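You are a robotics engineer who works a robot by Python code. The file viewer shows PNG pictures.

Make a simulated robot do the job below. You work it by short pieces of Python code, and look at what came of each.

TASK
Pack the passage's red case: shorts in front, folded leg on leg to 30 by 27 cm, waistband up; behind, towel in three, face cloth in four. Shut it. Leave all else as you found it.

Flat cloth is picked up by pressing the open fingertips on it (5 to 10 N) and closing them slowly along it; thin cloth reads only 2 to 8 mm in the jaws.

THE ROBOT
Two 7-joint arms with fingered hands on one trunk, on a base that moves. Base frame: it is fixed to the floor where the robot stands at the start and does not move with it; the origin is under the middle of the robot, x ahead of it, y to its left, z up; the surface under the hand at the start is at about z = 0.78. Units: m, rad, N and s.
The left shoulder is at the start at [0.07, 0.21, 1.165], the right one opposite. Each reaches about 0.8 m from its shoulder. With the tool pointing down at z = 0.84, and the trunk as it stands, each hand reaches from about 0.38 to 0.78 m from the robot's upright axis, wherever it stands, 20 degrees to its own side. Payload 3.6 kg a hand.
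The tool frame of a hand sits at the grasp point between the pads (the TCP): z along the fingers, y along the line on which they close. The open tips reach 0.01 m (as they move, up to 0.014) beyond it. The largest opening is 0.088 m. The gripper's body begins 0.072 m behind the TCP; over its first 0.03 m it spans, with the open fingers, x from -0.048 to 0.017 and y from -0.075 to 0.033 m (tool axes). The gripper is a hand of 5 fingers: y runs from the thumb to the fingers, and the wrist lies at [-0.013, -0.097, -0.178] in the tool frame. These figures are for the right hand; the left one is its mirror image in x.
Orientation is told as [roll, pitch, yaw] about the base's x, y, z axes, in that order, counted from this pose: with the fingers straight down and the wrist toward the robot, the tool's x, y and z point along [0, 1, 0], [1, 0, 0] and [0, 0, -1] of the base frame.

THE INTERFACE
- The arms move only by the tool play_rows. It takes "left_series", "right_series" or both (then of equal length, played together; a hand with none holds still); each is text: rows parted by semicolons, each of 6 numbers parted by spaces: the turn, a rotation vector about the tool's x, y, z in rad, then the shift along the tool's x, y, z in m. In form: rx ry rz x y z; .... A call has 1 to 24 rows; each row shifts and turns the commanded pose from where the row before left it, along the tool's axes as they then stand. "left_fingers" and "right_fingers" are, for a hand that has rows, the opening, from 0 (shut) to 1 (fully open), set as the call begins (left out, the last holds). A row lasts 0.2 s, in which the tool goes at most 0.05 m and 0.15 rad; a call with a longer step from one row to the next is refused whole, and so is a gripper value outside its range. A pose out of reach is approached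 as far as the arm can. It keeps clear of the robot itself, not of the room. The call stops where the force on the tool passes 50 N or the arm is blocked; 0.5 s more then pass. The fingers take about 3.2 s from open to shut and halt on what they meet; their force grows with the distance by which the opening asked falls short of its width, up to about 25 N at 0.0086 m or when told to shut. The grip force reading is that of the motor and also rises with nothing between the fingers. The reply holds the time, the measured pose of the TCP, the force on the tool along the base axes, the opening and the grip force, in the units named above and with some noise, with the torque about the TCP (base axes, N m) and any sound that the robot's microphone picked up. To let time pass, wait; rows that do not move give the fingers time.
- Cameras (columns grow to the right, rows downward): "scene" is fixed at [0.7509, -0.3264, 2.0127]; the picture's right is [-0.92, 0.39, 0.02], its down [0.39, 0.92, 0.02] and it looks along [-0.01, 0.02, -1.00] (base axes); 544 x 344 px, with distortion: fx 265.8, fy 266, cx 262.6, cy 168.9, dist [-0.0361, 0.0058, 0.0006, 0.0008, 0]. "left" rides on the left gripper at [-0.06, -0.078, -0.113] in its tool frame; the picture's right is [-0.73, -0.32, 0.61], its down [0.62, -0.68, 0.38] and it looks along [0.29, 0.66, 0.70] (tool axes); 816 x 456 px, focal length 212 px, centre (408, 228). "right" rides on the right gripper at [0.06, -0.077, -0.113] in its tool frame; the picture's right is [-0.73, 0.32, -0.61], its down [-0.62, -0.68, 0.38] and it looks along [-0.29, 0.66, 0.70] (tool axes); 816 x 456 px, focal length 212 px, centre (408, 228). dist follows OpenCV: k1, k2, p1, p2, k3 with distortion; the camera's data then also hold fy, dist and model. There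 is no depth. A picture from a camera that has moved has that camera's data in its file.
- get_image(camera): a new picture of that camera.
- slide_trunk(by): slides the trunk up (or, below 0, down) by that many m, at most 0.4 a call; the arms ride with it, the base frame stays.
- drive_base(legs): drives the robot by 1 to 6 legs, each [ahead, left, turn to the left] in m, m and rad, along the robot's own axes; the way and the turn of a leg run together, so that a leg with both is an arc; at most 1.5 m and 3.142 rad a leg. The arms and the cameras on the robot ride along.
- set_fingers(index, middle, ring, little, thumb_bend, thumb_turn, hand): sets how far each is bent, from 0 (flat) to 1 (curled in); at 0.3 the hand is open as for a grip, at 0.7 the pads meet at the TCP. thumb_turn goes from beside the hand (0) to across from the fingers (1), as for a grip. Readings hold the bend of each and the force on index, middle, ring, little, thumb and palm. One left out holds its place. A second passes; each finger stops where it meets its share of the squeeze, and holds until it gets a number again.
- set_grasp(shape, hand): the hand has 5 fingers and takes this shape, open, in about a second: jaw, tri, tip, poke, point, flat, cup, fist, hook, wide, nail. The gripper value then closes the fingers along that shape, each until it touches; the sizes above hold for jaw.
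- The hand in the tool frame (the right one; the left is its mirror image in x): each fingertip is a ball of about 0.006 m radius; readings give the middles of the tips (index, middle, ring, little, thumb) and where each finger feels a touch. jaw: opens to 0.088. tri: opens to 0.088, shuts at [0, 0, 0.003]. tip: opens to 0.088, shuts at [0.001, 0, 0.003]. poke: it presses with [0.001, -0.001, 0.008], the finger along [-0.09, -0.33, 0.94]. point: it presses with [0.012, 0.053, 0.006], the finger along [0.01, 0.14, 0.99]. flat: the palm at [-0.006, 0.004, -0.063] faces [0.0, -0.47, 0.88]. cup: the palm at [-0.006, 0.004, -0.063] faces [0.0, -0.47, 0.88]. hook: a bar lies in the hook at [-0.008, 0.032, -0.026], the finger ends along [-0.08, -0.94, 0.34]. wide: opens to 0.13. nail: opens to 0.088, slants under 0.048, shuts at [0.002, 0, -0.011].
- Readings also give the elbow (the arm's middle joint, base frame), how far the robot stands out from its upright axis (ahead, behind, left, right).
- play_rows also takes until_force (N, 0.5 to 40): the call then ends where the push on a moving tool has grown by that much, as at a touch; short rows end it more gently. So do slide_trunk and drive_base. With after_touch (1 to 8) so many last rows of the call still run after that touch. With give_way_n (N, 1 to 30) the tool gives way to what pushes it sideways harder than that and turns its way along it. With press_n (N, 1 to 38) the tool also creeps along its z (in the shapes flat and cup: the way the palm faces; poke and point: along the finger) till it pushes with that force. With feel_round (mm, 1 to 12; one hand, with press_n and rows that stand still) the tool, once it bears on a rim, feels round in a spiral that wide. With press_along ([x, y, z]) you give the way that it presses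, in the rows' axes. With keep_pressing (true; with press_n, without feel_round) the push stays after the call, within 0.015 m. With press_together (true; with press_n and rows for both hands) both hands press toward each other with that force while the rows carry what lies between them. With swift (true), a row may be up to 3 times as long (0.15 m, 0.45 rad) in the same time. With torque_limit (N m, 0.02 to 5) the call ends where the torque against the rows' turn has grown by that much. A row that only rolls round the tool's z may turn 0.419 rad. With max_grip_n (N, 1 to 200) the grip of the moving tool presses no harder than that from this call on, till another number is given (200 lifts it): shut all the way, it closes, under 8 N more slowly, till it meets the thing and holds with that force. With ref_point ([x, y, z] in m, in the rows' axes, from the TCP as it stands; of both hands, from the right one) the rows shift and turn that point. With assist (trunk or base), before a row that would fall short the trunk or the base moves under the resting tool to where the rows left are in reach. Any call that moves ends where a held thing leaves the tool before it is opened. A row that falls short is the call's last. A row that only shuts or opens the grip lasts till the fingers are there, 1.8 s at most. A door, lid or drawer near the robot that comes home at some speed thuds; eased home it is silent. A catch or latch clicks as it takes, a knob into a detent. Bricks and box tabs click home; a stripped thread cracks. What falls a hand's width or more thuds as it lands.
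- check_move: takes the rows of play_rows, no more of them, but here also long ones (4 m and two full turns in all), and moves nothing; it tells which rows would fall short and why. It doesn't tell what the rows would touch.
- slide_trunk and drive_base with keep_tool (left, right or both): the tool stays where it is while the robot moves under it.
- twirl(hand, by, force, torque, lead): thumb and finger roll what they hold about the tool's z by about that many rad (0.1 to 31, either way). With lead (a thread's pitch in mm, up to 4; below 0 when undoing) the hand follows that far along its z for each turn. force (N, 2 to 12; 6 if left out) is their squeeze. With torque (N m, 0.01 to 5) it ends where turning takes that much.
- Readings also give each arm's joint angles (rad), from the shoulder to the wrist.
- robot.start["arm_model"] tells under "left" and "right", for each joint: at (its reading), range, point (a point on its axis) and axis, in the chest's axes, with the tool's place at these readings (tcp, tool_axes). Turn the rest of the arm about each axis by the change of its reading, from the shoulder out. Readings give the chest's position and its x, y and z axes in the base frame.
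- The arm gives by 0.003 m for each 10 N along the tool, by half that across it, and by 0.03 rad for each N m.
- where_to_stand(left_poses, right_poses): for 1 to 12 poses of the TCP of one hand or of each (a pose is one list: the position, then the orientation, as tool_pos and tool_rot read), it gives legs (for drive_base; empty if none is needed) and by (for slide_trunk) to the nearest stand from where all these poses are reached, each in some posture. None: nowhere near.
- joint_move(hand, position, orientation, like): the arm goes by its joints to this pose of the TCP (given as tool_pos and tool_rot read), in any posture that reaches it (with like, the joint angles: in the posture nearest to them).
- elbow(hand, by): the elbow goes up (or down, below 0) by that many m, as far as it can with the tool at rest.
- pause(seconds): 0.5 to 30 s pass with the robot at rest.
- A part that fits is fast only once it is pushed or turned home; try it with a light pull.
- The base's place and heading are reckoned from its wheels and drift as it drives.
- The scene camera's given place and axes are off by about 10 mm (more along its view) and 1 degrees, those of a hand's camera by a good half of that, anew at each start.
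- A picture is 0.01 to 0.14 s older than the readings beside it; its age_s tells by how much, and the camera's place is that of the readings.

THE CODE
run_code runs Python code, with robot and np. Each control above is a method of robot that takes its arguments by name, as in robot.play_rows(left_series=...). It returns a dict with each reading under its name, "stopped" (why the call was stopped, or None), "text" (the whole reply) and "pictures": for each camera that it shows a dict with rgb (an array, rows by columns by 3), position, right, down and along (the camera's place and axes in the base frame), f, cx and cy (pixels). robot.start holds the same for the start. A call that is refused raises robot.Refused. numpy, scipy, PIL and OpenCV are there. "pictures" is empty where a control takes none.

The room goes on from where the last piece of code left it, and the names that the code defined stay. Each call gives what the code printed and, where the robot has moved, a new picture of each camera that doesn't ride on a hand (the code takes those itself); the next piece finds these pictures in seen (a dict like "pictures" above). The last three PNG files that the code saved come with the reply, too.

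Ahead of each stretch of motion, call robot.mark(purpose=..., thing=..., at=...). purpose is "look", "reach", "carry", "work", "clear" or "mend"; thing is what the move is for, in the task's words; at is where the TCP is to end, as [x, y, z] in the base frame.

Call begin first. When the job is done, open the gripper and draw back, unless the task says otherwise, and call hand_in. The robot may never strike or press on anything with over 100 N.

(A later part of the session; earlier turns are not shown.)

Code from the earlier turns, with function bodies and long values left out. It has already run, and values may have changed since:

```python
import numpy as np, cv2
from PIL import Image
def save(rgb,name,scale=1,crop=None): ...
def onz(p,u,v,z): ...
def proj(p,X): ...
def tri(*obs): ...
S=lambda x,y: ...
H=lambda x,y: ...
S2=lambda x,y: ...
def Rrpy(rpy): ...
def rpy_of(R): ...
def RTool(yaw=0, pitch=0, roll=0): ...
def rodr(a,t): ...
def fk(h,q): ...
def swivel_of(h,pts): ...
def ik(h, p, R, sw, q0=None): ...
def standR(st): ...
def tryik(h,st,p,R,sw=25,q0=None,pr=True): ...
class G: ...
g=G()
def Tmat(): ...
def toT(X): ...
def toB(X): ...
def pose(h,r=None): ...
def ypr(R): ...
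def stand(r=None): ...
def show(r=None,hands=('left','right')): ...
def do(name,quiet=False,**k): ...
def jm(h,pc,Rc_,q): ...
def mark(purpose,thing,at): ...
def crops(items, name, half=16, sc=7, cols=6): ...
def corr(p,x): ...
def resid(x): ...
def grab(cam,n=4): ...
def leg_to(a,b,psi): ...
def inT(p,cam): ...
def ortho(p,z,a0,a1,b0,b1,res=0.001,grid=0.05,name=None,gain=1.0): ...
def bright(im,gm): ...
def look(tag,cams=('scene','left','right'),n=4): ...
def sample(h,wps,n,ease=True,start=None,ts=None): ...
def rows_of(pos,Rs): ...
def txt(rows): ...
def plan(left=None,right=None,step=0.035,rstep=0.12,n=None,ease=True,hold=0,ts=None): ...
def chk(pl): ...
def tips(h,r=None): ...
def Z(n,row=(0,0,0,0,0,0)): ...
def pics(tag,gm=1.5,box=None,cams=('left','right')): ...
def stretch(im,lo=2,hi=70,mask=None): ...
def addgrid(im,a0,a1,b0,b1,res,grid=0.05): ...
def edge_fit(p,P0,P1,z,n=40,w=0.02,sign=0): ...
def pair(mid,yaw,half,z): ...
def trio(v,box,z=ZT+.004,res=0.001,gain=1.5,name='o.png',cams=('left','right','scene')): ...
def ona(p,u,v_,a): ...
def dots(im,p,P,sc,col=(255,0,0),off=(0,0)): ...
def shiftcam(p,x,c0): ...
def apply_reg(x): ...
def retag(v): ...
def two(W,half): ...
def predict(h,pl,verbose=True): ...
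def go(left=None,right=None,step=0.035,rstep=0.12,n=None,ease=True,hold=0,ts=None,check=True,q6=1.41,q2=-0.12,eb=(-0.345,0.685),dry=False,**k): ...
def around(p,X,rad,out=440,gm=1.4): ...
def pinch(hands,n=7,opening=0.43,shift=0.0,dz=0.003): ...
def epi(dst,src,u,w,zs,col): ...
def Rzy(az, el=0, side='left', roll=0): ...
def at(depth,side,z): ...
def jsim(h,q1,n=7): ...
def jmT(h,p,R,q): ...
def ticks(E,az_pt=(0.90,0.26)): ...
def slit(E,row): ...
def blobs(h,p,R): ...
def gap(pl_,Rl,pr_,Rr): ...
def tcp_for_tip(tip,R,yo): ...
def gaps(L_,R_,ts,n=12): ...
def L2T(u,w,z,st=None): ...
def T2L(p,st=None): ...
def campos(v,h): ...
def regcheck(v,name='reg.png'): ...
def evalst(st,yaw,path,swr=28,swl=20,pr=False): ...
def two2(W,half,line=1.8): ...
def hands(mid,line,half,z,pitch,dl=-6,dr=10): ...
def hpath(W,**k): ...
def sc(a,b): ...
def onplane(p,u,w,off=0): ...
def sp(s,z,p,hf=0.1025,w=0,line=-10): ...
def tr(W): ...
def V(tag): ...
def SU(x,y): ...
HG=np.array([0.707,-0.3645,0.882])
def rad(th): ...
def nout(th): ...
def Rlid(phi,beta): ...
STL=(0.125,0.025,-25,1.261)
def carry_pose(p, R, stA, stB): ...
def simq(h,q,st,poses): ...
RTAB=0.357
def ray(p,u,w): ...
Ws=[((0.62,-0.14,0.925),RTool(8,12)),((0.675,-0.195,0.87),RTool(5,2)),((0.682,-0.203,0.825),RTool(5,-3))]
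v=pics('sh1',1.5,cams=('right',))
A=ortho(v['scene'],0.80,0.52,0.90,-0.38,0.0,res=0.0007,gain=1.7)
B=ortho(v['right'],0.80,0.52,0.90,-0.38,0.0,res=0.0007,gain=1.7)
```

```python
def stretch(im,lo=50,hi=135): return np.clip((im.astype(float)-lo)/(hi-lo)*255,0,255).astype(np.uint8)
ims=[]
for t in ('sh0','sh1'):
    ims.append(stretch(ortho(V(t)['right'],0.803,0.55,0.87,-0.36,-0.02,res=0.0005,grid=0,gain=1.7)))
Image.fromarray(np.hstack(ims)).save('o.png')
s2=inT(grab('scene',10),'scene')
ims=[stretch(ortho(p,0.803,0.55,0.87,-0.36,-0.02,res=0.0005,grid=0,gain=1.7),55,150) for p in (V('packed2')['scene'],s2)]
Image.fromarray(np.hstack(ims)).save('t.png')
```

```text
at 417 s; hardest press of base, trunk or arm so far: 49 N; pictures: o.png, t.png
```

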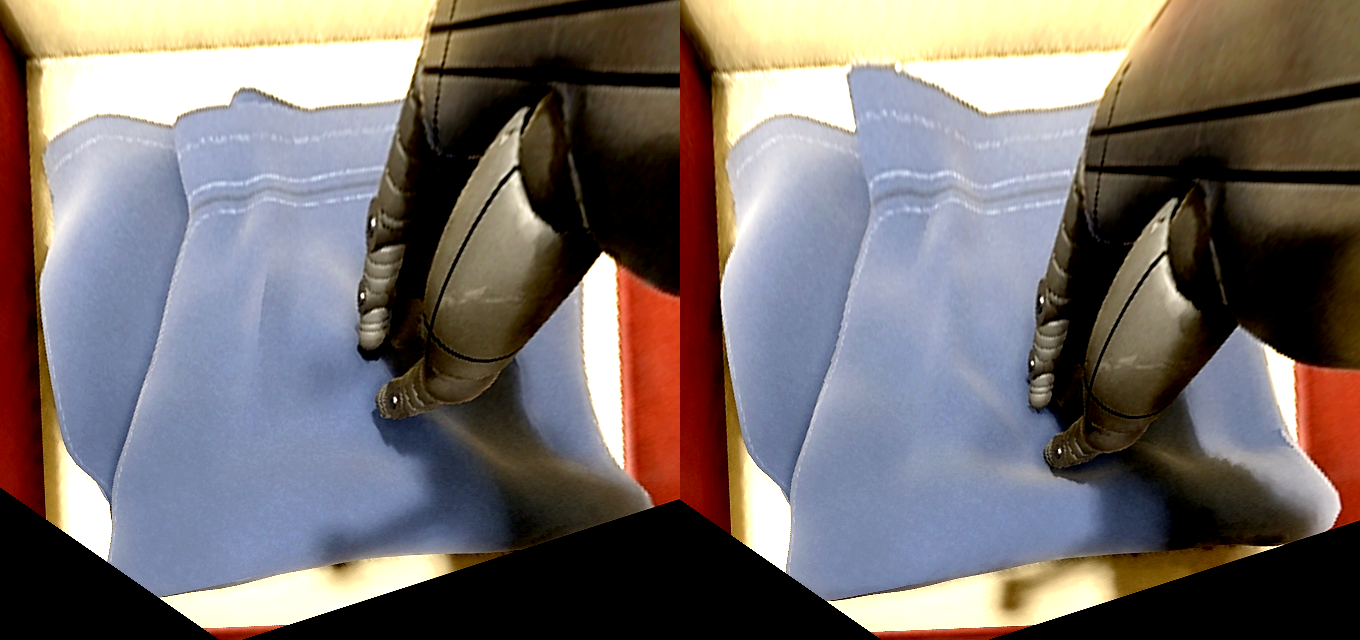

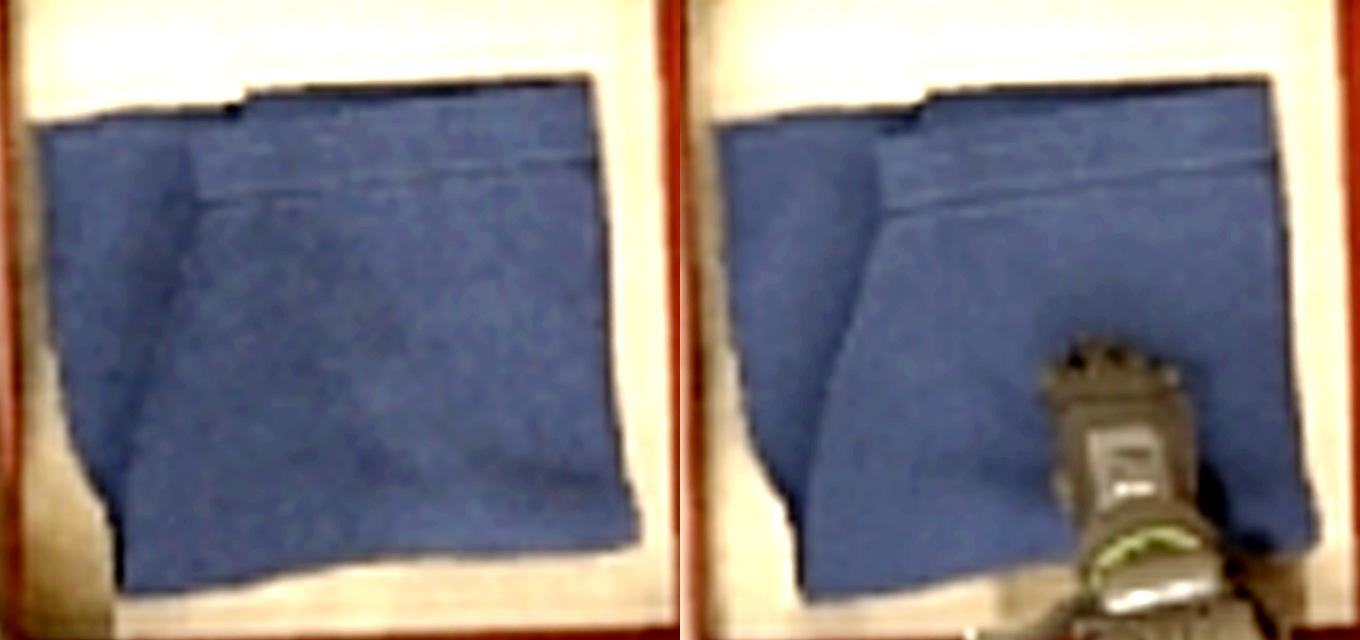

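```python
r=do('play_rows',right_series=Z(4,(0,0,0,0,-0.0033,0))+'; '+Z(1),press_n=2.5)
mark('clear','shorts',(0.66,-0.2,0.85))
go(right=[(pose('right')[0]+[0.004,0.002,0.035],RTool(5,-3))],n=3,eb=(-0.31,0.685))
v=pics('sh2',1.5,cams=('right',))
s2=inT(grab('scene',10),'scene')
ims=[stretch(ortho(v['right'],0.803,0.55,0.87,-0.36,-0.02,res=0.0005,grid=0,gain=1.7)),stretch(ortho(s2,0.803,0.55,0.87,-0.36,-0.02,res=0.0005,grid=0,gain=1.7),55,150)]
Image.fromarray(np.hstack(ims)).save('o.png')
```

```text
t 419.0 stopped: None stand [0.14  0.06  3.161 1.261]
  l [0.7816 0.0689 1.2649] [-60.   45.1  25.9] F [ 0.3 -1.3 -0.2] w 0.0193 gf 0.1 ff [0.1, 0.1, 0.0, 0.0, 0.0, 0.0] 
     elb [0.462 0.344 1.123] sw 35 q [ 1.02  0.23 -0.58  1.68  0.73 -0.86 -0.18]
  r [ 0.6498 -0.2066  0.8048] [ 5.  -3.  -0.1] F [-0.1 -0.6  1.2] w 0.0134 gf 2.2 ff [0.0, 0.0, 0.1, 0.0, 0.0, 0.0] 
     elb [ 0.275 -0.288  0.993] sw 38 q [ 0.08  0.51 -0.18  1.67  0.4  -1.06  0.2 ]
  > right joints allow a turn about the tool's z of: [1.222, -1.745] | hardest press of base, trunk or arm so far: 49 N | stops so far: 1
 pred r q6 max 1.16 q2 min 0.51 q4 1.70..1.75 elb b -0.29..-0.29 zmin 0.99 sw end 38 q end [ 0.1   0.53 -0.16  1.75  0.42 -1.16  0.22]
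check: every row is in reach
t 420.2 stopped: None stand [0.14  0.06  3.161 1.261]
  l [0.7816 0.0688 1.2649] [-60.   45.1  25.9] F [-0.1 -1.3  0.2] w 0.0193 gf 0.0 ff [0.0, 0.1, 0.0, 0.0, 0.0, 0.0] 
     elb [0.462 0.344 1.123] sw 35 q [ 1.02  0.23 -0.58  1.68  0.73 -0.86 -0.18]
  r [ 0.6539 -0.2043  0.8398] [ 5.  -3.  -0.1] F [-1.1 -0.1 -0.3] w 0.0162 gf 0.0 ff [0.0, 0.0, 0.0, 0.0, 0.1, 0.0] 
     elb [ 0.282 -0.294  0.998] sw 38 q [ 0.1   0.53 -0.17  1.75  0.42 -1.16  0.22]
  > right joints allow a turn about the tool's z of: [0.873, -1.92] | hardest press of base, trunk or arm so far: 49 N | stops so far: 1
at 420 s; hardest press of base, trunk or arm so far: 49 N; pictures: scene, r.png, o.png
```

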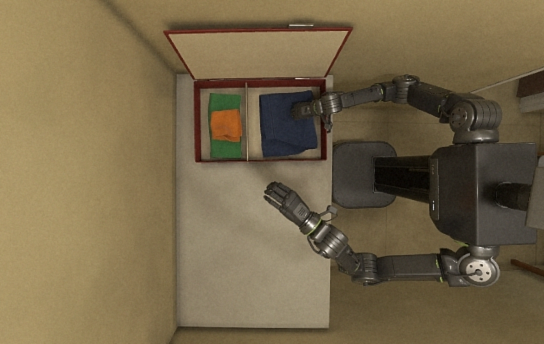

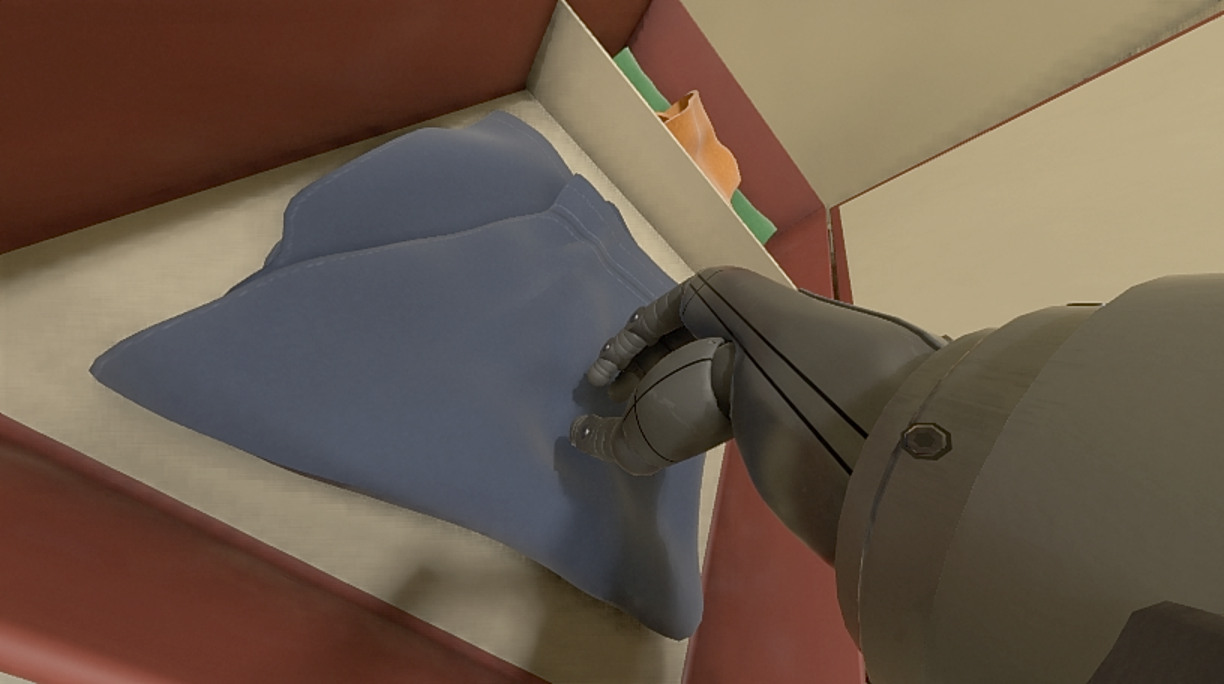

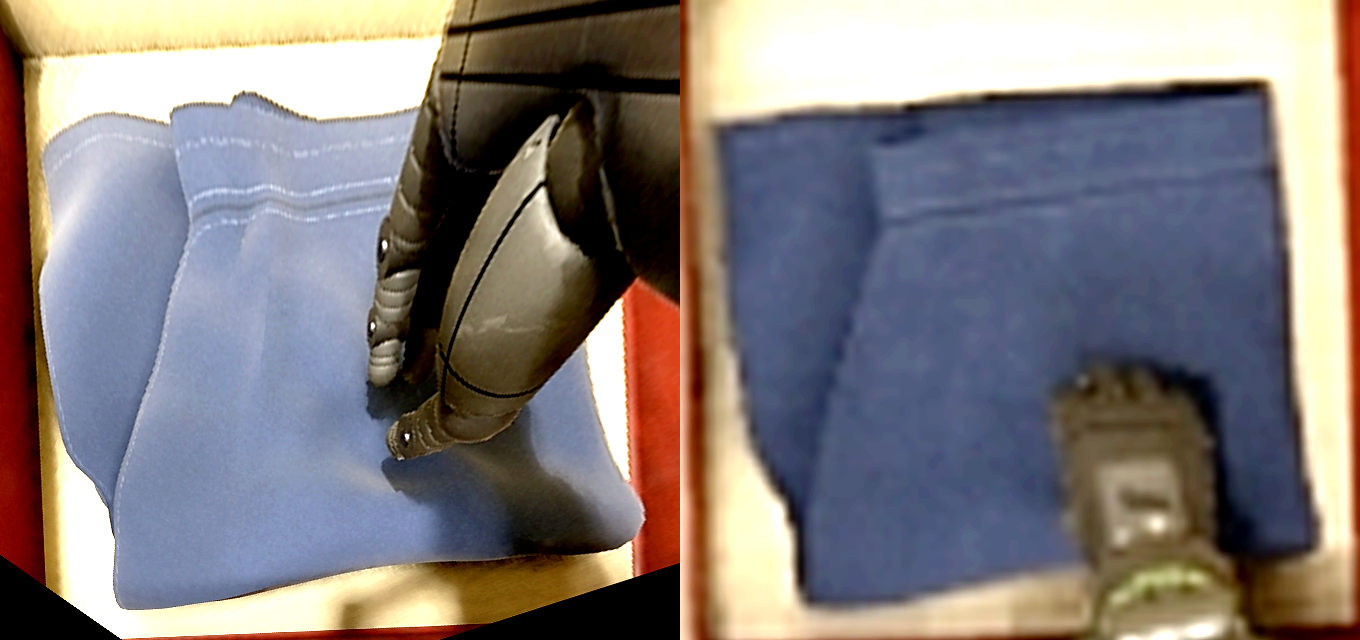

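```python
mark('work','shorts',(0.65,-0.21,0.806))
go(right=[((0.70,-0.205,0.835),RTool(5,-3)),((0.716,-0.205,0.812),RTool(5,-3))],n=5,eb=(-0.31,0.685))
r=do('play_rows',right_series=Z(2,(0,0,0,0,0,0.0035))+'; '+Z(3)+'; '+Z(10,(0,0,0,0,-0.004,0))+'; '+Z(1),press_n=3.5)
def shpics(tag):
    v=pics(tag,1.5,cams=('right',));s2=inT(grab('scene',10),'scene')
    ims=[stretch(ortho(v['right'],0.803,0.53,0.87,-0.36,-0.02,res=0.0005,grid=0,gain=1.7)),stretch(ortho(s2,0.803,0.53,0.87,-0.36,-0.02,res=0.0005,grid=0,gain=1.7),55,150)]
    Image.fromarray(np.hstack(ims)).save('o.png')
shpics('sh3')
```

```text
pred r q6 max 1.15 q2 min 0.45 q4 1.41..1.70 elb b -0.29..-0.27 zmin 1.00 sw end 34 q end [ 0.31  0.45 -0.24  1.41  0.43 -1.04  0.12]
check: every row is in reach
t 421.8 stopped: None stand [0.141 0.06  3.161 1.261]
  l [0.7813 0.0688 1.2651] [-60.   45.1  26. ] F [-0.1 -1.1 -0.2] w 0.0193 gf 0.1 ff [0.0, 0.1, 0.0, 0.0, 0.1, 0.0] 
     elb [0.462 0.344 1.123] sw 35 q [ 1.02  0.23 -0.58  1.68  0.73 -0.86 -0.18]
  r [ 0.7157 -0.2049  0.8119] [ 5.1 -3.  -0.1] F [-0.3  0.2  0.3] w 0.0164 gf 0.0 ff [0.1, 0.0, 0.0, 0.0, 0.0, 0.1] 
     elb [ 0.337 -0.267  1.004] sw 34 q [ 0.31  0.45 -0.24  1.41  0.43 -1.04  0.12]
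  > right joints allow a turn about the tool's z of: [1.92, -1.396] | hardest press of base, trunk or arm so far: 49 N | stops so far: 1
t 425.8 stopped: None stand [0.14  0.06  3.161 1.261]
  l [0.7815 0.069  1.265 ] [-60.   45.1  25.9] F [-0.3 -1.2 -0.2] w 0.0193 gf 0.0 ff [0.0, 0.0, 0.1, 0.1, 0.1, 0.0] 
     elb [0.462 0.344 1.123] sw 35 q [ 1.02  0.23 -0.58  1.68  0.73 -0.86 -0.18]
  r [ 0.6758 -0.2091  0.8038] [ 5.  -2.9 -0.1] F [ 0.3 -0.3  2.1] w 0.0187 gf 0.0 ff [0.0, 0.0, 0.0, 0.0, 0.1, 0.0] 
     elb [ 0.299 -0.282  0.996] sw 37 q [ 0.17  0.49 -0.2   1.56  0.42 -1.04  0.16]
  > right joints allow a turn about the tool's z of: [1.222, -1.571] | hardest press of base, trunk or arm so far: 49 N | stops so far: 1
at 426 s; hardest press of base, trunk or arm so far: 49 N; pictures: scene, r.png, o.png
```

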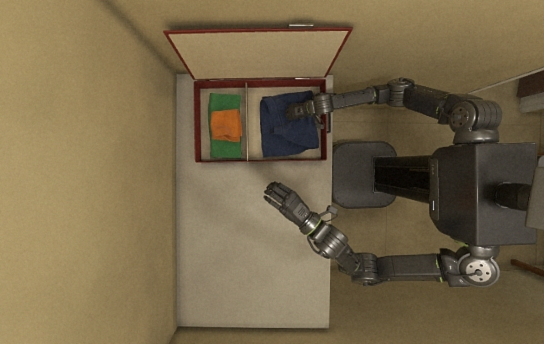

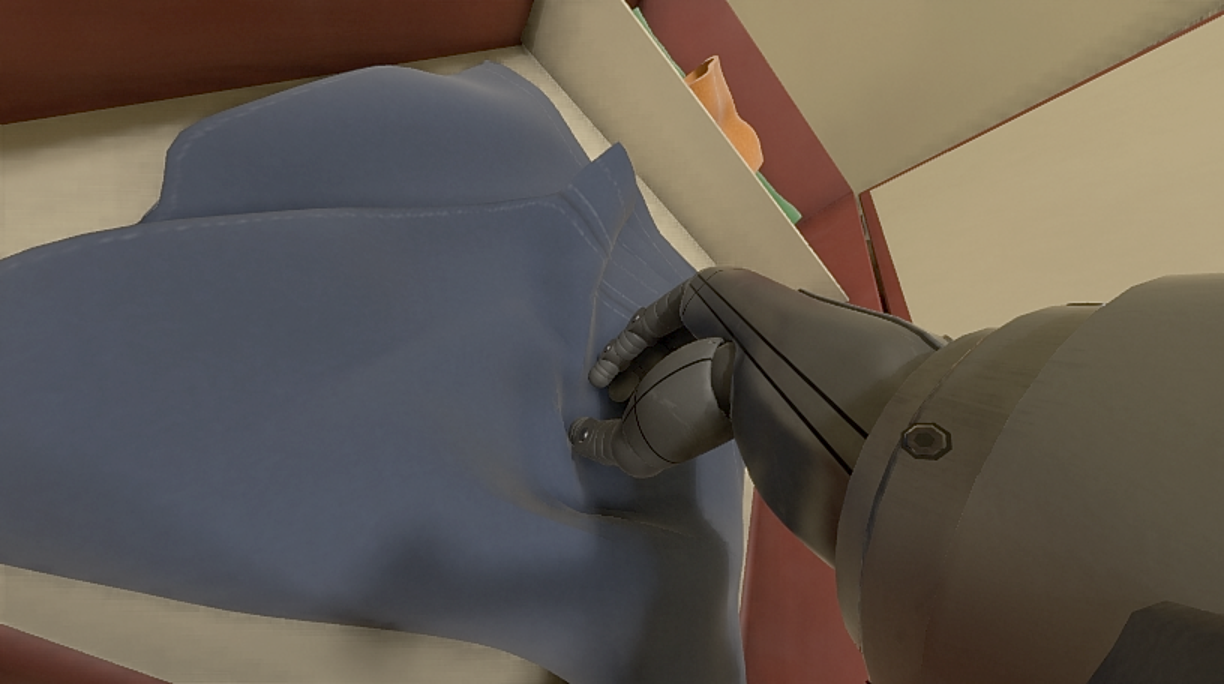

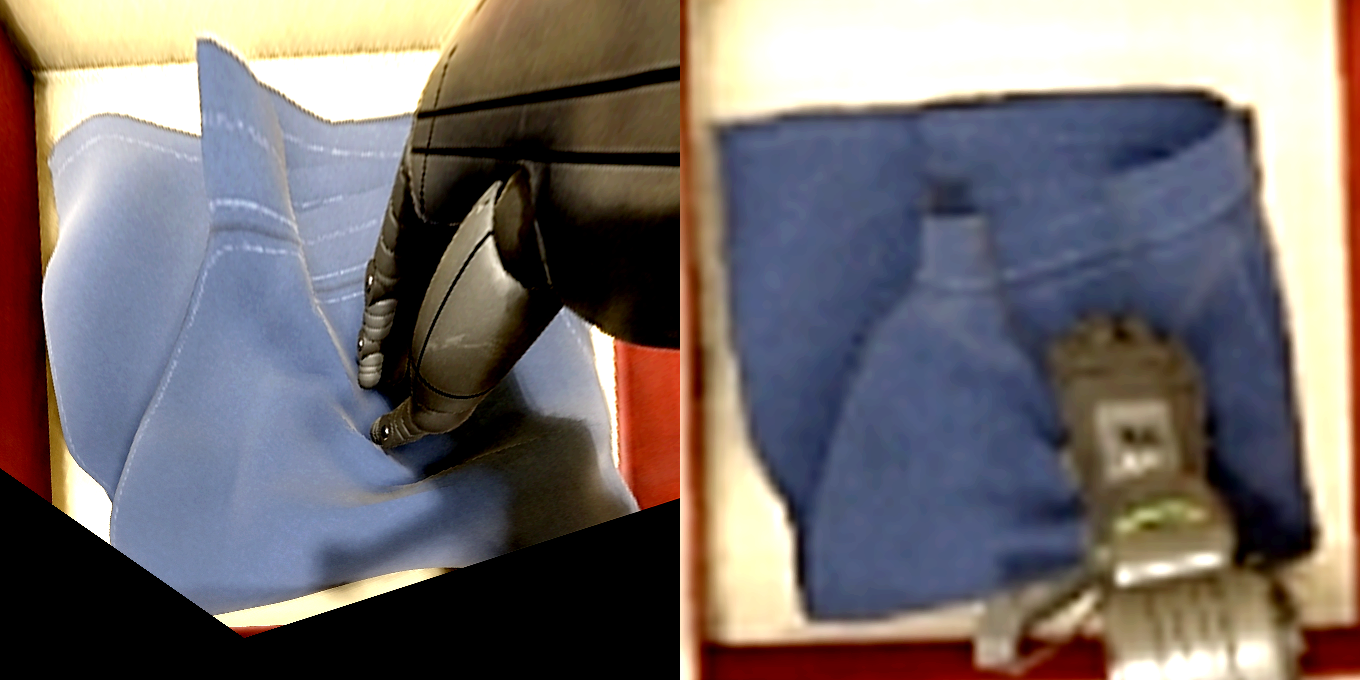

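```python
mark('clear','shorts',(0.68,-0.205,0.855))
go(right=[(pose('right')[0]+[0.002,0.002,0.05],RTool(5,-3))],n=5,hold=2,eb=(-0.31,0.685))
shpics('sh4')
```

```text
pred r q6 max 1.19 q2 min 0.50 q4 1.58..1.69 elb b -0.29..-0.28 zmin 1.00 sw end 37 q end [ 0.19  0.53 -0.18  1.69  0.45 -1.19  0.2 ]
check: every row is in reach
t 427.3 stopped: None stand [0.14  0.059 3.161 1.261]
  l [0.7816 0.0688 1.2649] [-60.   45.1  25.9] F [-0.1 -1.2 -0.3] w 0.0193 gf 0.2 ff [0.0, 0.0, 0.0, 0.0, 0.0, 0.1] 
     elb [0.462 0.344 1.123] sw 35 q [ 1.02  0.23 -0.58  1.68  0.73 -0.86 -0.18]
  r [ 0.6778 -0.2066  0.8532] [ 5.  -3.   0.5] F [-1.8  0.2  0.3] w 0.0174 gf 0.0 ff [0.0, 0.1, 0.0, 0.0, 0.0, 0.0] 
     elb [ 0.305 -0.291  1.004] sw 37 q [ 0.19  0.53 -0.18  1.69  0.45 -1.18  0.2 ]
  > right joints allow a turn about the tool's z of: [0.873, -1.571] | hardest press of base, trunk or arm so far: 49 N | stops so far: 1
at 427 s; hardest press of base, trunk or arm so far: 49 N; pictures: scene, r.png, o.png
```

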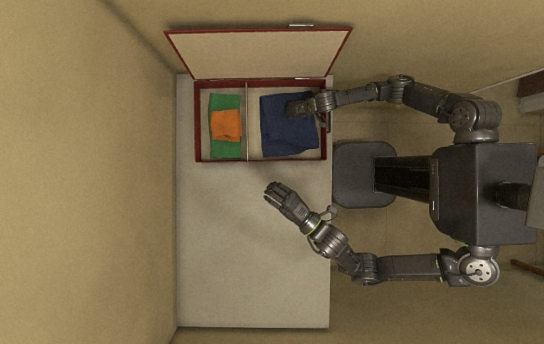

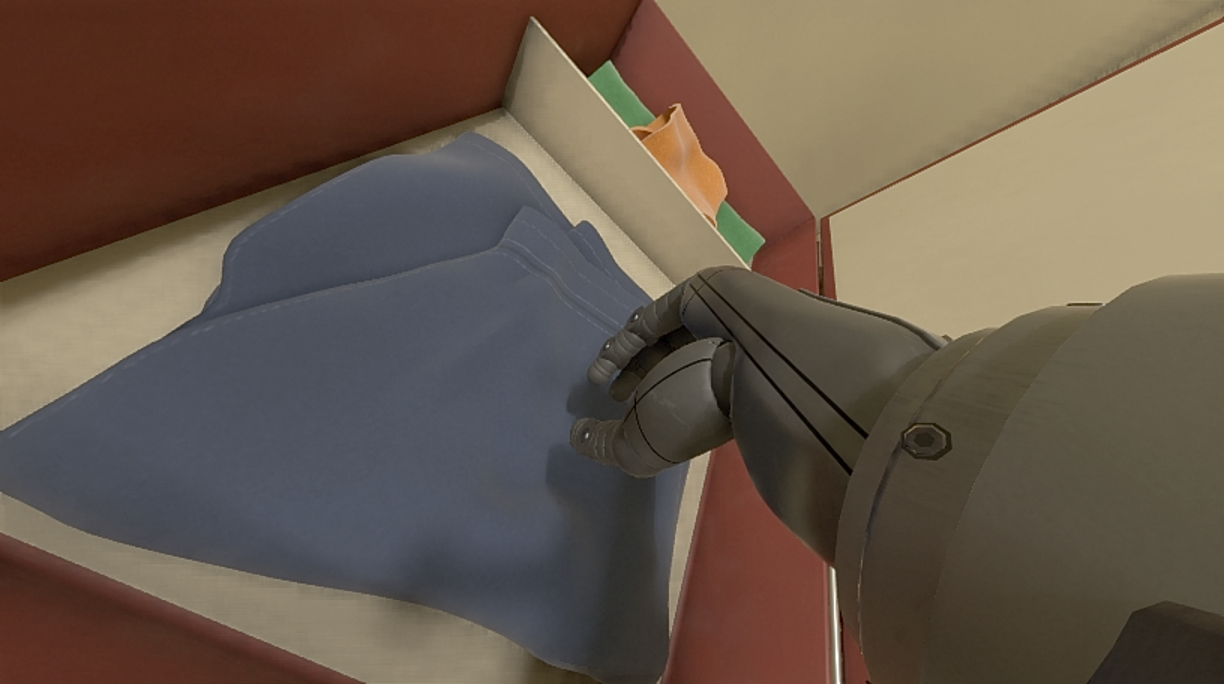

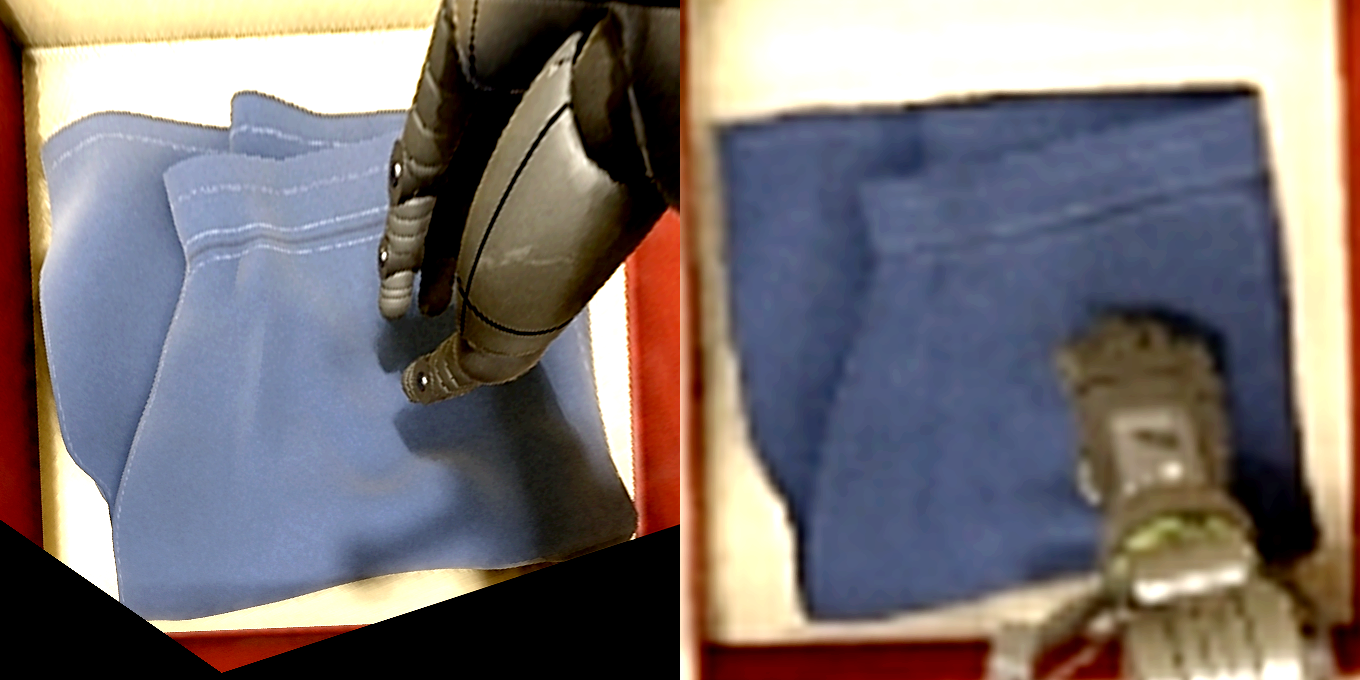

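```python
mark('mend','shorts',(0.775,-0.138,0.806))
go(right=[((0.735,-0.14,0.845),RTool(-8,-1)),((0.748,-0.125,0.816),RTool(-15,0))],n=6,eb=(-0.31,0.685))
print(tips('right').round(3))
r=do('play_rows',right_series=Z(3,(0,0,0,0,0,0.0035))+'; '+Z(4)+'; '+Z(7,(0,0,0,-0.0006,0.0038,0))+'; '+Z(1),press_n=3)
go(right=[(pose('right')[0]+[0,0,0.05],RTool(-12,2))],n=4,hold=1,eb=(-0.31,0.685))
shpics('sh5')
```

```text
pred r q6 max 1.20 q2 min 0.19 q4 1.33..1.66 elb b -0.28..-0.19 zmin 0.99 sw end 20 q end [ 0.41  0.19 -0.3   1.33 -0.07 -1.12  0.62]
check: every row is in reach
t 429.1 stopped: None stand [0.141 0.06  3.161 1.261]
  l [0.7815 0.0692 1.2651] [-60.   45.1  25.9] F [ 0.1 -1.4 -0.4] w 0.0193 gf 0.1 ff [0.1, 0.0, 0.0, 0.1, 0.0, 0.0] 
     elb [0.462 0.344 1.123] sw 35 q [ 1.02  0.23 -0.58  1.68  0.73 -0.86 -0.18]
  r [ 0.7479 -0.1252  0.8161] [-14.9  -0.   -0.3] F [-0.4  0.   1.1] w 0.0174 gf 0.0 ff [0.1, 0.0, 0.0, 0.1, 0.1, 0.0] 
     elb [ 0.368 -0.194  0.996] sw 22 q [ 0.41  0.22 -0.33  1.33 -0.05 -1.13  0.64]
  > right joints allow a turn about the tool's z of: [1.396, -1.745] | hardest press of base, trunk or arm so far: 49 N | stops so far: 1
[[ 0.764 -0.124  0.813]
 [ 0.76  -0.138  0.813]
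 [ 0.758 -0.151  0.816]
 [ 0.756 -0.163  0.826]
 [ 0.732 -0.122  0.813]]
t 432.7 stopped: None stand [0.14  0.061 3.166 1.261]
  l [0.7811 0.0698 1.2652] [-60.   45.1  25.9] F [ 0.2 -1.4 -0.2] w 0.0193 gf 0.1 ff [0.0, 0.0, 0.1, 0.1, 0.1, 0.0] 
     elb [0.462 0.344 1.123] sw 35 q [ 1.02  0.23 -0.58  1.68  0.73 -0.86 -0.18]
  r [ 0.7722 -0.1356  0.8045] [-14.8   0.1  -0.3] F [-2.5  1.4  3.4] w 0.0164 gf 0.0 ff [0.0, 0.0, 0.0, 0.2, 0.1, 0.1] 
     elb [ 0.389 -0.189  1.008] sw 22 q [ 0.5   0.2  -0.33  1.15 -0.04 -1.03  0.62]
  > right joints allow a turn about the tool's z of: [1.047, -1.396] | hardest press of base, trunk or arm so far: 49 N | stops so far: 1
 pred r q6 max 1.15 q2 min 0.21 q4 1.20..1.34 elb b -0.20..-0.19 zmin 1.01 sw end 23 q end [ 0.48  0.25 -0.32  1.34  0.02 -1.15  0.56]
check: every row is in reach
t 434.3 stopped: None stand [0.141 0.06  3.161 1.261]
  l [0.7815 0.0693 1.265 ] [-60.   45.1  25.9] F [ 0.3 -1.2 -0.2] w 0.0193 gf 0.0 ff [0.0, 0.0, 0.0, 0.0, 0.0, 0.0] 
     elb [0.462 0.344 1.123] sw 35 q [ 1.02  0.23 -0.58  1.68  0.73 -0.86 -0.18]
  r [ 0.7723 -0.1358  0.8535] [-12.3   1.7   0.1] F [ 0.1  0.  -0.1] w 0.0164 gf 0.0 ff [0.0, 0.0, 0.1, 0.0, 0.1, 0.1] 
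     elb [ 0.385 -0.203  1.008] sw 23 q [ 0.48  0.24 -0.31  1.34  0.02 -1.15  0.56]
  > right joints allow a turn about the tool's z of: [1.396, -1.571] | hardest press of base, trunk or arm so far: 49 N | stops so far: 1
at 434 s; hardest press of base, trunk or arm so far: 49 N; pictures: scene, r.png, o.png
```

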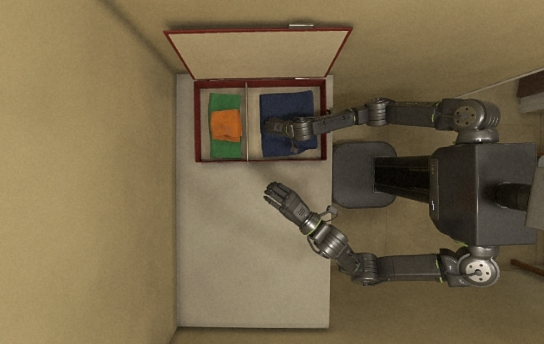

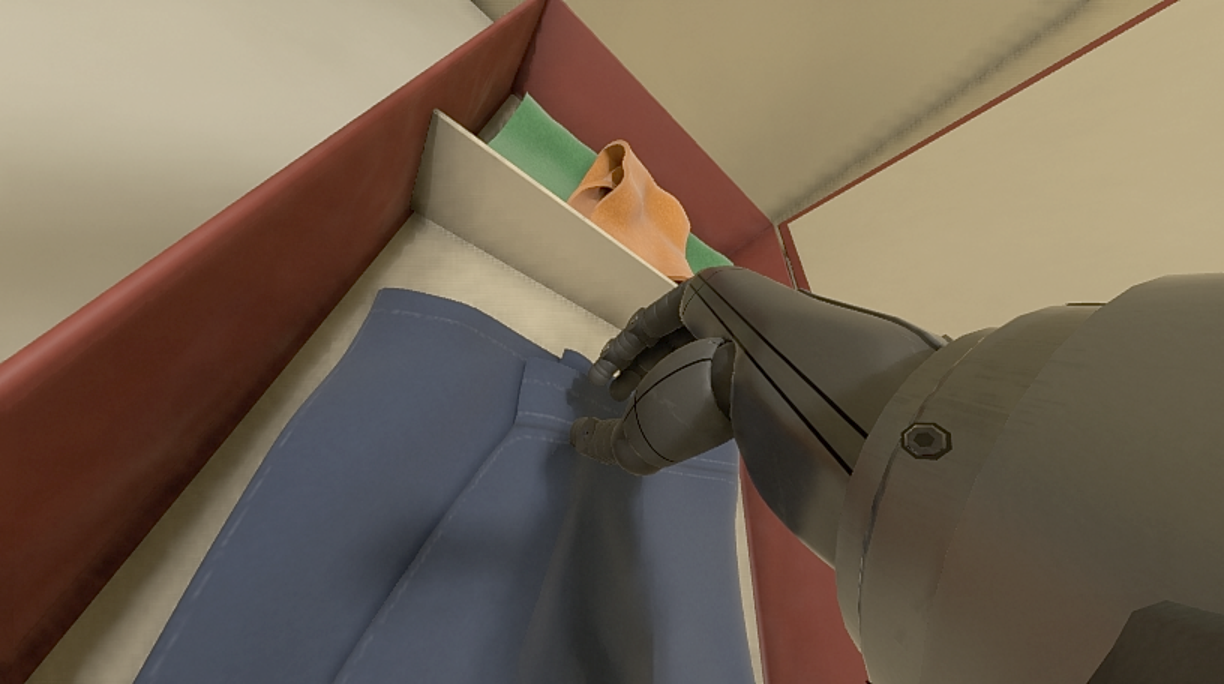

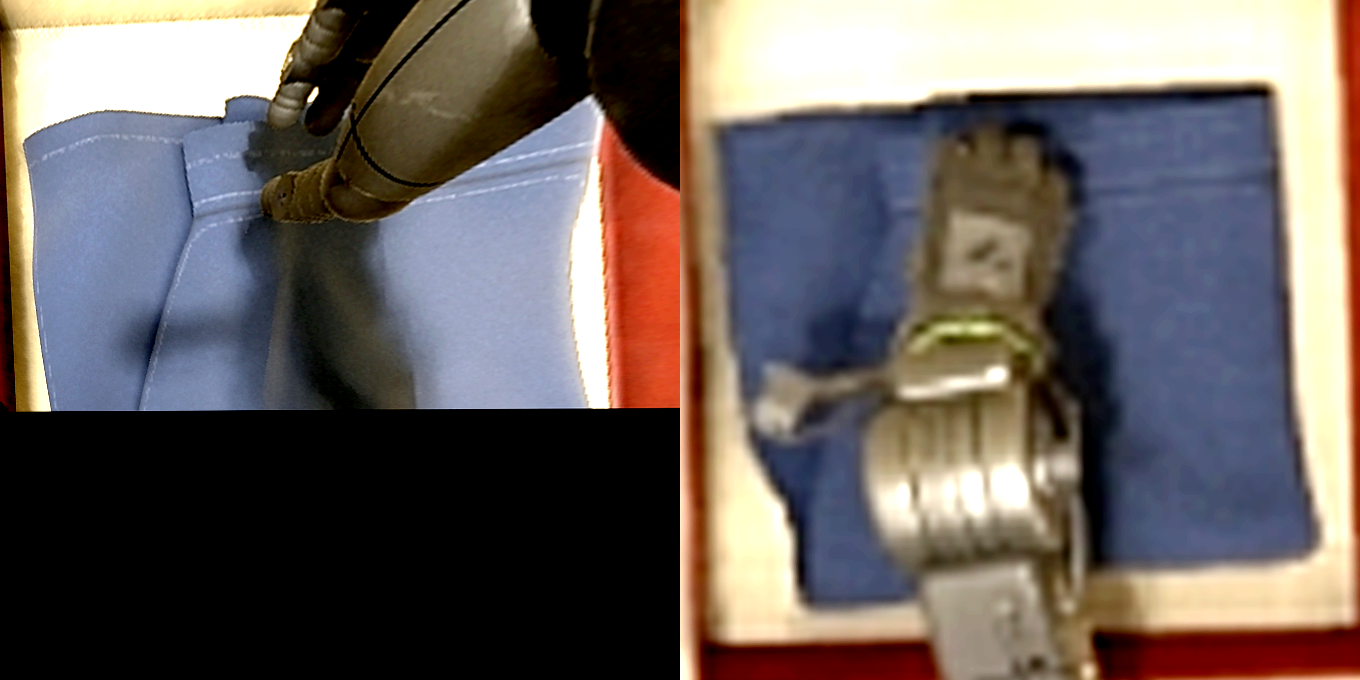

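```python
mark('clear','shorts',L2T(0.39,-0.10,0.93))
go(right=[((0.72,-0.12,0.915),RTool(-6,10)),(L2T(0.39,-0.10,0.93),RTool(stand()[2]+10,24))],right_fingers=0.5,eb=(-0.31,0.685))
v=look('sh6');s2=inT(grab('scene',10),'scene')
im=ortho(s2,0.798,0.53,0.88,-0.37,0.0,res=0.0005,grid=0).astype(int)
d=im[...,2]-im[...,0];thr=(np.median(d[d>5])+np.median(d[30:50,200:500]))/2
m=cv2.morphologyEx((d>thr).astype(np.uint8),cv2.MORPH_OPEN,np.ones((9,9),np.uint8))
c=max(cv2.findContours(m,cv2.RETR_EXTERNAL,cv2.CHAIN_APPROX_NONE)[0],key=cv2.contourArea);rc=cv2.minAreaRect(c)
print('shorts rect',np.array(rc[1])*0.0005,rc[2])
ortho(s2,0.805,0.5,1.15,-0.42,0.05,res=0.0007,gain=1.7,name='o.png')
for nm,p in (('r elbow',toT(g.last['right_elbow'])),('r hand',pose('right')[0]),('l hand',pose('left')[0])): print(nm,L2T(*T2L(p),STL).round(3))
```

```text
pred r q6 max 1.25 q2 min 0.27 q4 1.46..2.39 elb b -0.26..-0.21 zmin 0.97 sw end 16 q end [-0.29  0.39 -0.51  2.39 -0.34 -1.    0.57]
check: every row is in reach
t 437.1 stopped: None stand [0.139 0.06  3.161 1.261]
  l [0.7817 0.0694 1.2648] [-60.   45.1  25.9] F [ 0.5 -1.6 -0.1] w 0.0193 gf 0.0 ff [0.0, 0.0, 0.1, 0.0, 0.0, 0.0] 
     elb [0.462 0.344 1.124] sw 35 q [ 1.02  0.23 -0.58  1.68  0.73 -0.86 -0.19]
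  r [ 0.5359 -0.019   0.929 ] [13.4 24.1 -0.2] F [0.  0.8 0.7] w 0.042 gf 0.1 ff [0.1, 0.0, 0.0, 0.1, 0.0, 0.0] 
     elb [ 0.166 -0.252  0.977] sw 16 q [-0.29  0.39 -0.51  2.39 -0.34 -0.99  0.56]
  > right joints allow a turn about the tool's z of: [0.698, -4.887] | hardest press of base, trunk or arm so far: 49 N | stops so far: 1
shorts rect [0.2713 0.2931] 84.19841766357422
r elbow [ 0.001 -0.263  0.977]
r hand [ 0.437 -0.232  0.929]
l hand [ 0.696 -0.27   1.265]
at 437 s; hardest press of base, trunk or arm so far: 49 N; pictures: scene, o.png
```

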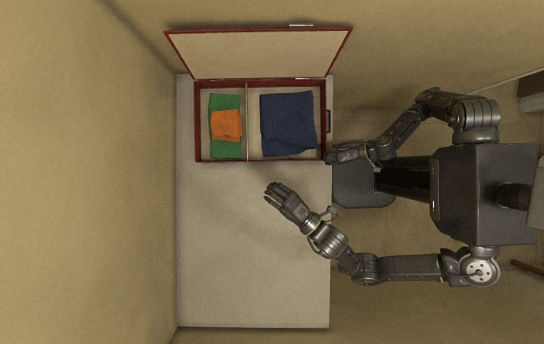

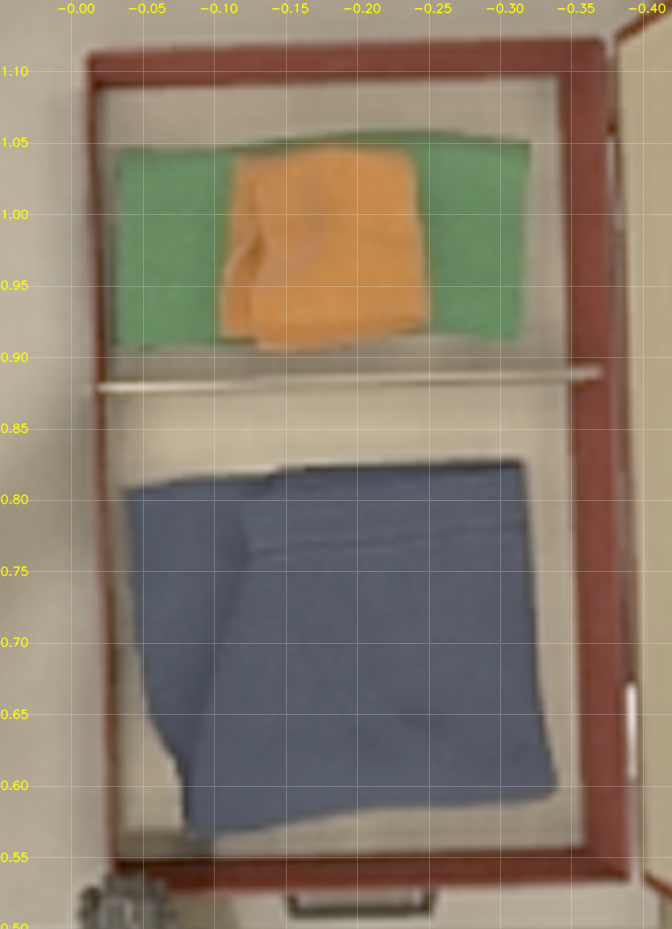

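```python
mark('reach','lid',HG+rad(97)*RTAB)
r=do('drive_base',legs=[leg_to(*STL[:3])]);print(r['stands out'])
v=pics('lid0',1.5,cams=('left',))
regcheck(v,'reg1.png')
X=HG+rad(97)*RTAB
g.c1=around(v['left'],X,0.08,out=600,gm=1.4);g.c2=around(inT(grab('scene',10),'scene'),X,0.08,out=600,gm=1.4)
Image.fromarray(np.hstack([g.c1['rgb'],g.c2['rgb']])).save('t.png')
```

```text
t 439.4 stopped: None stand [  0.124   0.023 -25.236   1.261]
  l [ 0.6934 -0.2742  1.265 ] [-88.4  45.1  25.9] F [-0.  -1.3 -0.1] w 0.0193 gf 0.1 ff [0.0, 0.0, 0.0, 0.1, 0.0, 0.0] 
     elb [0.543 0.12  1.123] sw 35 q [ 1.02  0.23 -0.58  1.68  0.73 -0.86 -0.19]
  r [ 0.4353 -0.2349  0.9294] [-15.   24.1  -0.2] F [0.3 0.4 0.9] w 0.042 gf 0.0 ff [0.1, 0.0, 0.0, 0.0, 0.1, 0.0] 
     elb [-0.    -0.264  0.977] sw 16 q [-0.29  0.39 -0.51  2.39 -0.34 -0.99  0.56]
  > hardest press of base, trunk or arm so far: 49 N | stops so far: 1
[0.68, 0.27, 0.33, 0.39]
at 439 s; hardest press of base, trunk or arm so far: 49 N; pictures: scene, l.png, reg1.png, t.png
```

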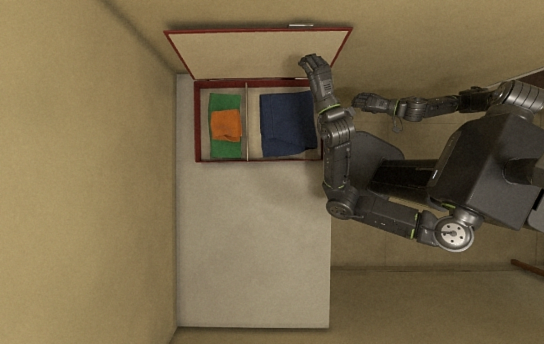

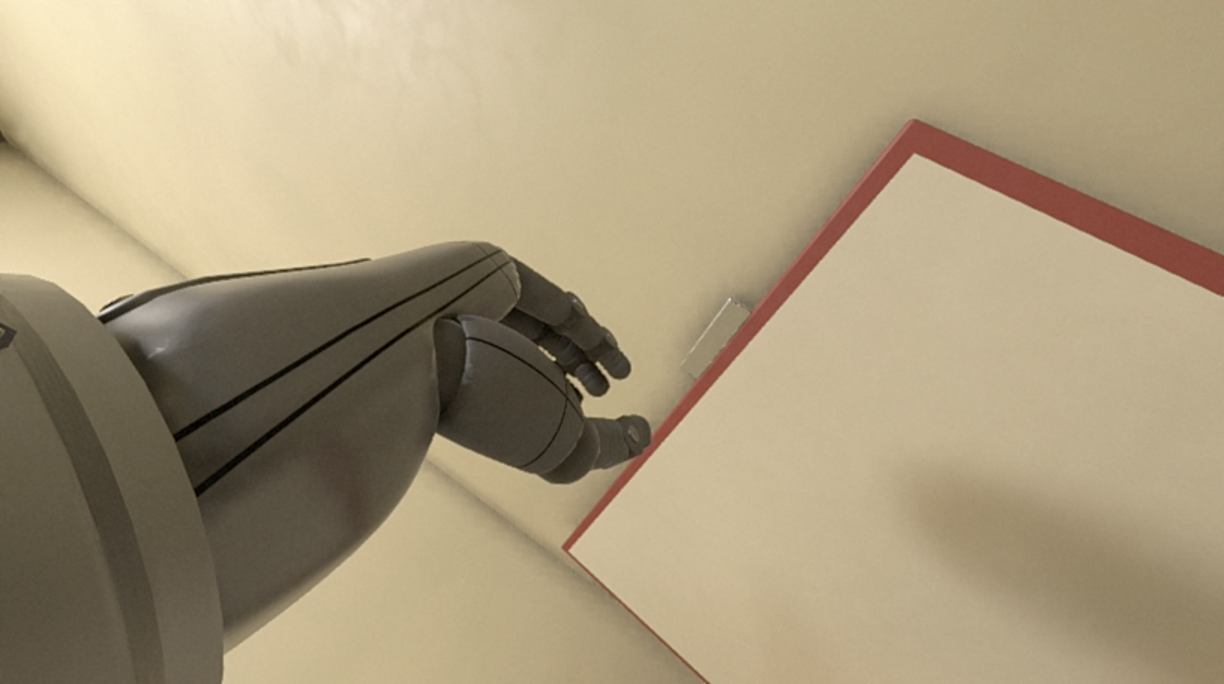

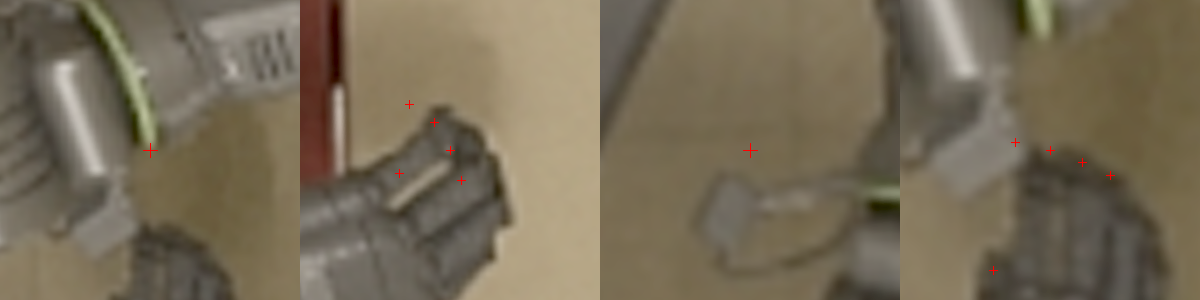

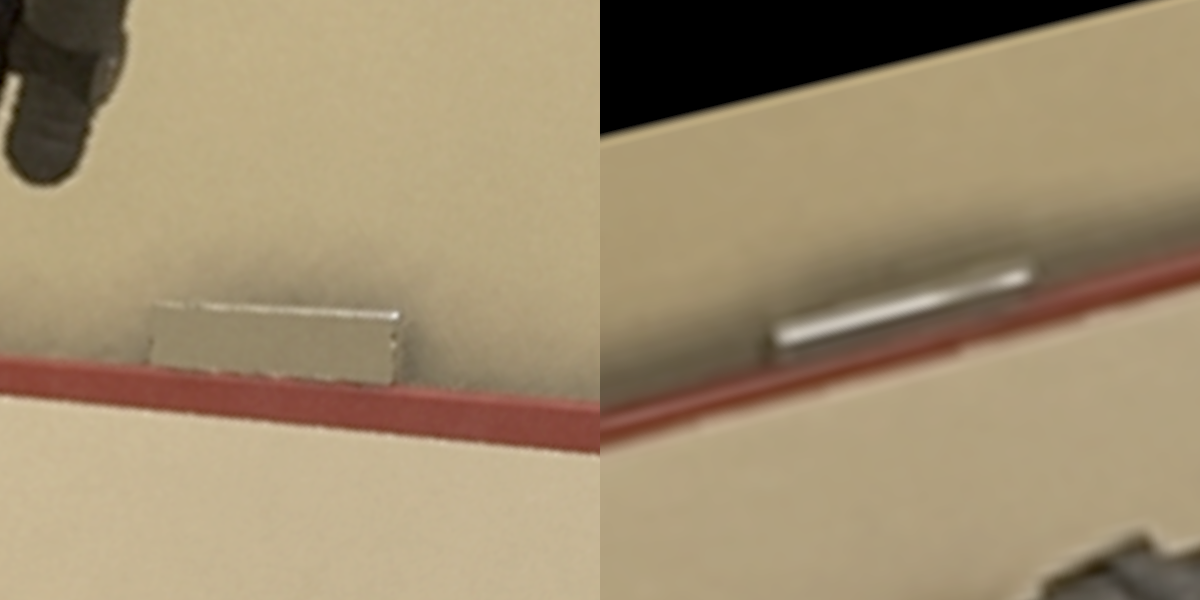

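```python
TI=np.array(g.last['left_fingertips'])
def at_tip(X,R,i=0): return np.array(X)-R@TI[i]
R1=Rlid(45,26);X=HG+rad(97)*RTAB
go(left=[(at_tip(X+[-0.012,0.04,0.022],R1),R1)],n=6,q2=-0.16)
v=pics('lid1',1.5,cams=('left',))
g.c2=around(v['left'],X,0.08,out=600,gm=1.4)
Image.fromarray(np.hstack([g.c1['rgb'],g.c2['rgb']])).save('t.png');print(tips('left').round(3))
```

```text
pred l q6 max 0.85 q2 min 0.04 q4 1.38..1.65 elb b 0.06..0.11 zmin 1.13 sw end 34 q end [ 1.1   0.04 -0.65  1.38  0.64 -0.73 -0.22]
check: every row is in reach
t 441.8 stopped: None stand [  0.124   0.023 -25.244   1.261]
  l [ 0.699  -0.353   1.2511] [-88.4  45.1  25.9] F [ 0.3 -0.6 -0.6] w 0.0193 gf 0.0 ff [0.0, 0.0, 0.0, 0.0, 0.1, 0.1] 
     elb [0.543 0.073 1.156] sw 41 q [ 1.15  0.11 -0.76  1.38  0.67 -0.67 -0.12]
  r [ 0.4353 -0.235   0.9294] [-15.   24.1  -0.2] F [-0.2  0.5  0.1] w 0.042 gf 0.0 ff [0.0, 0.0, 0.0, 0.0, 0.1, 0.1] 
     elb [-0.001 -0.264  0.977] sw 16 q [-0.29  0.39 -0.51  2.39 -0.34 -0.99  0.56]
  > left joints allow a turn about the tool's z of: [1.396, -0.873] | hardest press of base, trunk or arm so far: 49 N | stops so far: 1
[[ 0.696 -0.367  1.258]
 [ 0.709 -0.363  1.262]
 [ 0.719 -0.357  1.269]
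 [ 0.727 -0.347  1.281]
 [ 0.699 -0.343  1.238]]
at 442 s; hardest press of base, trunk or arm so far: 49 N; pictures: scene, l.png, t.png
```

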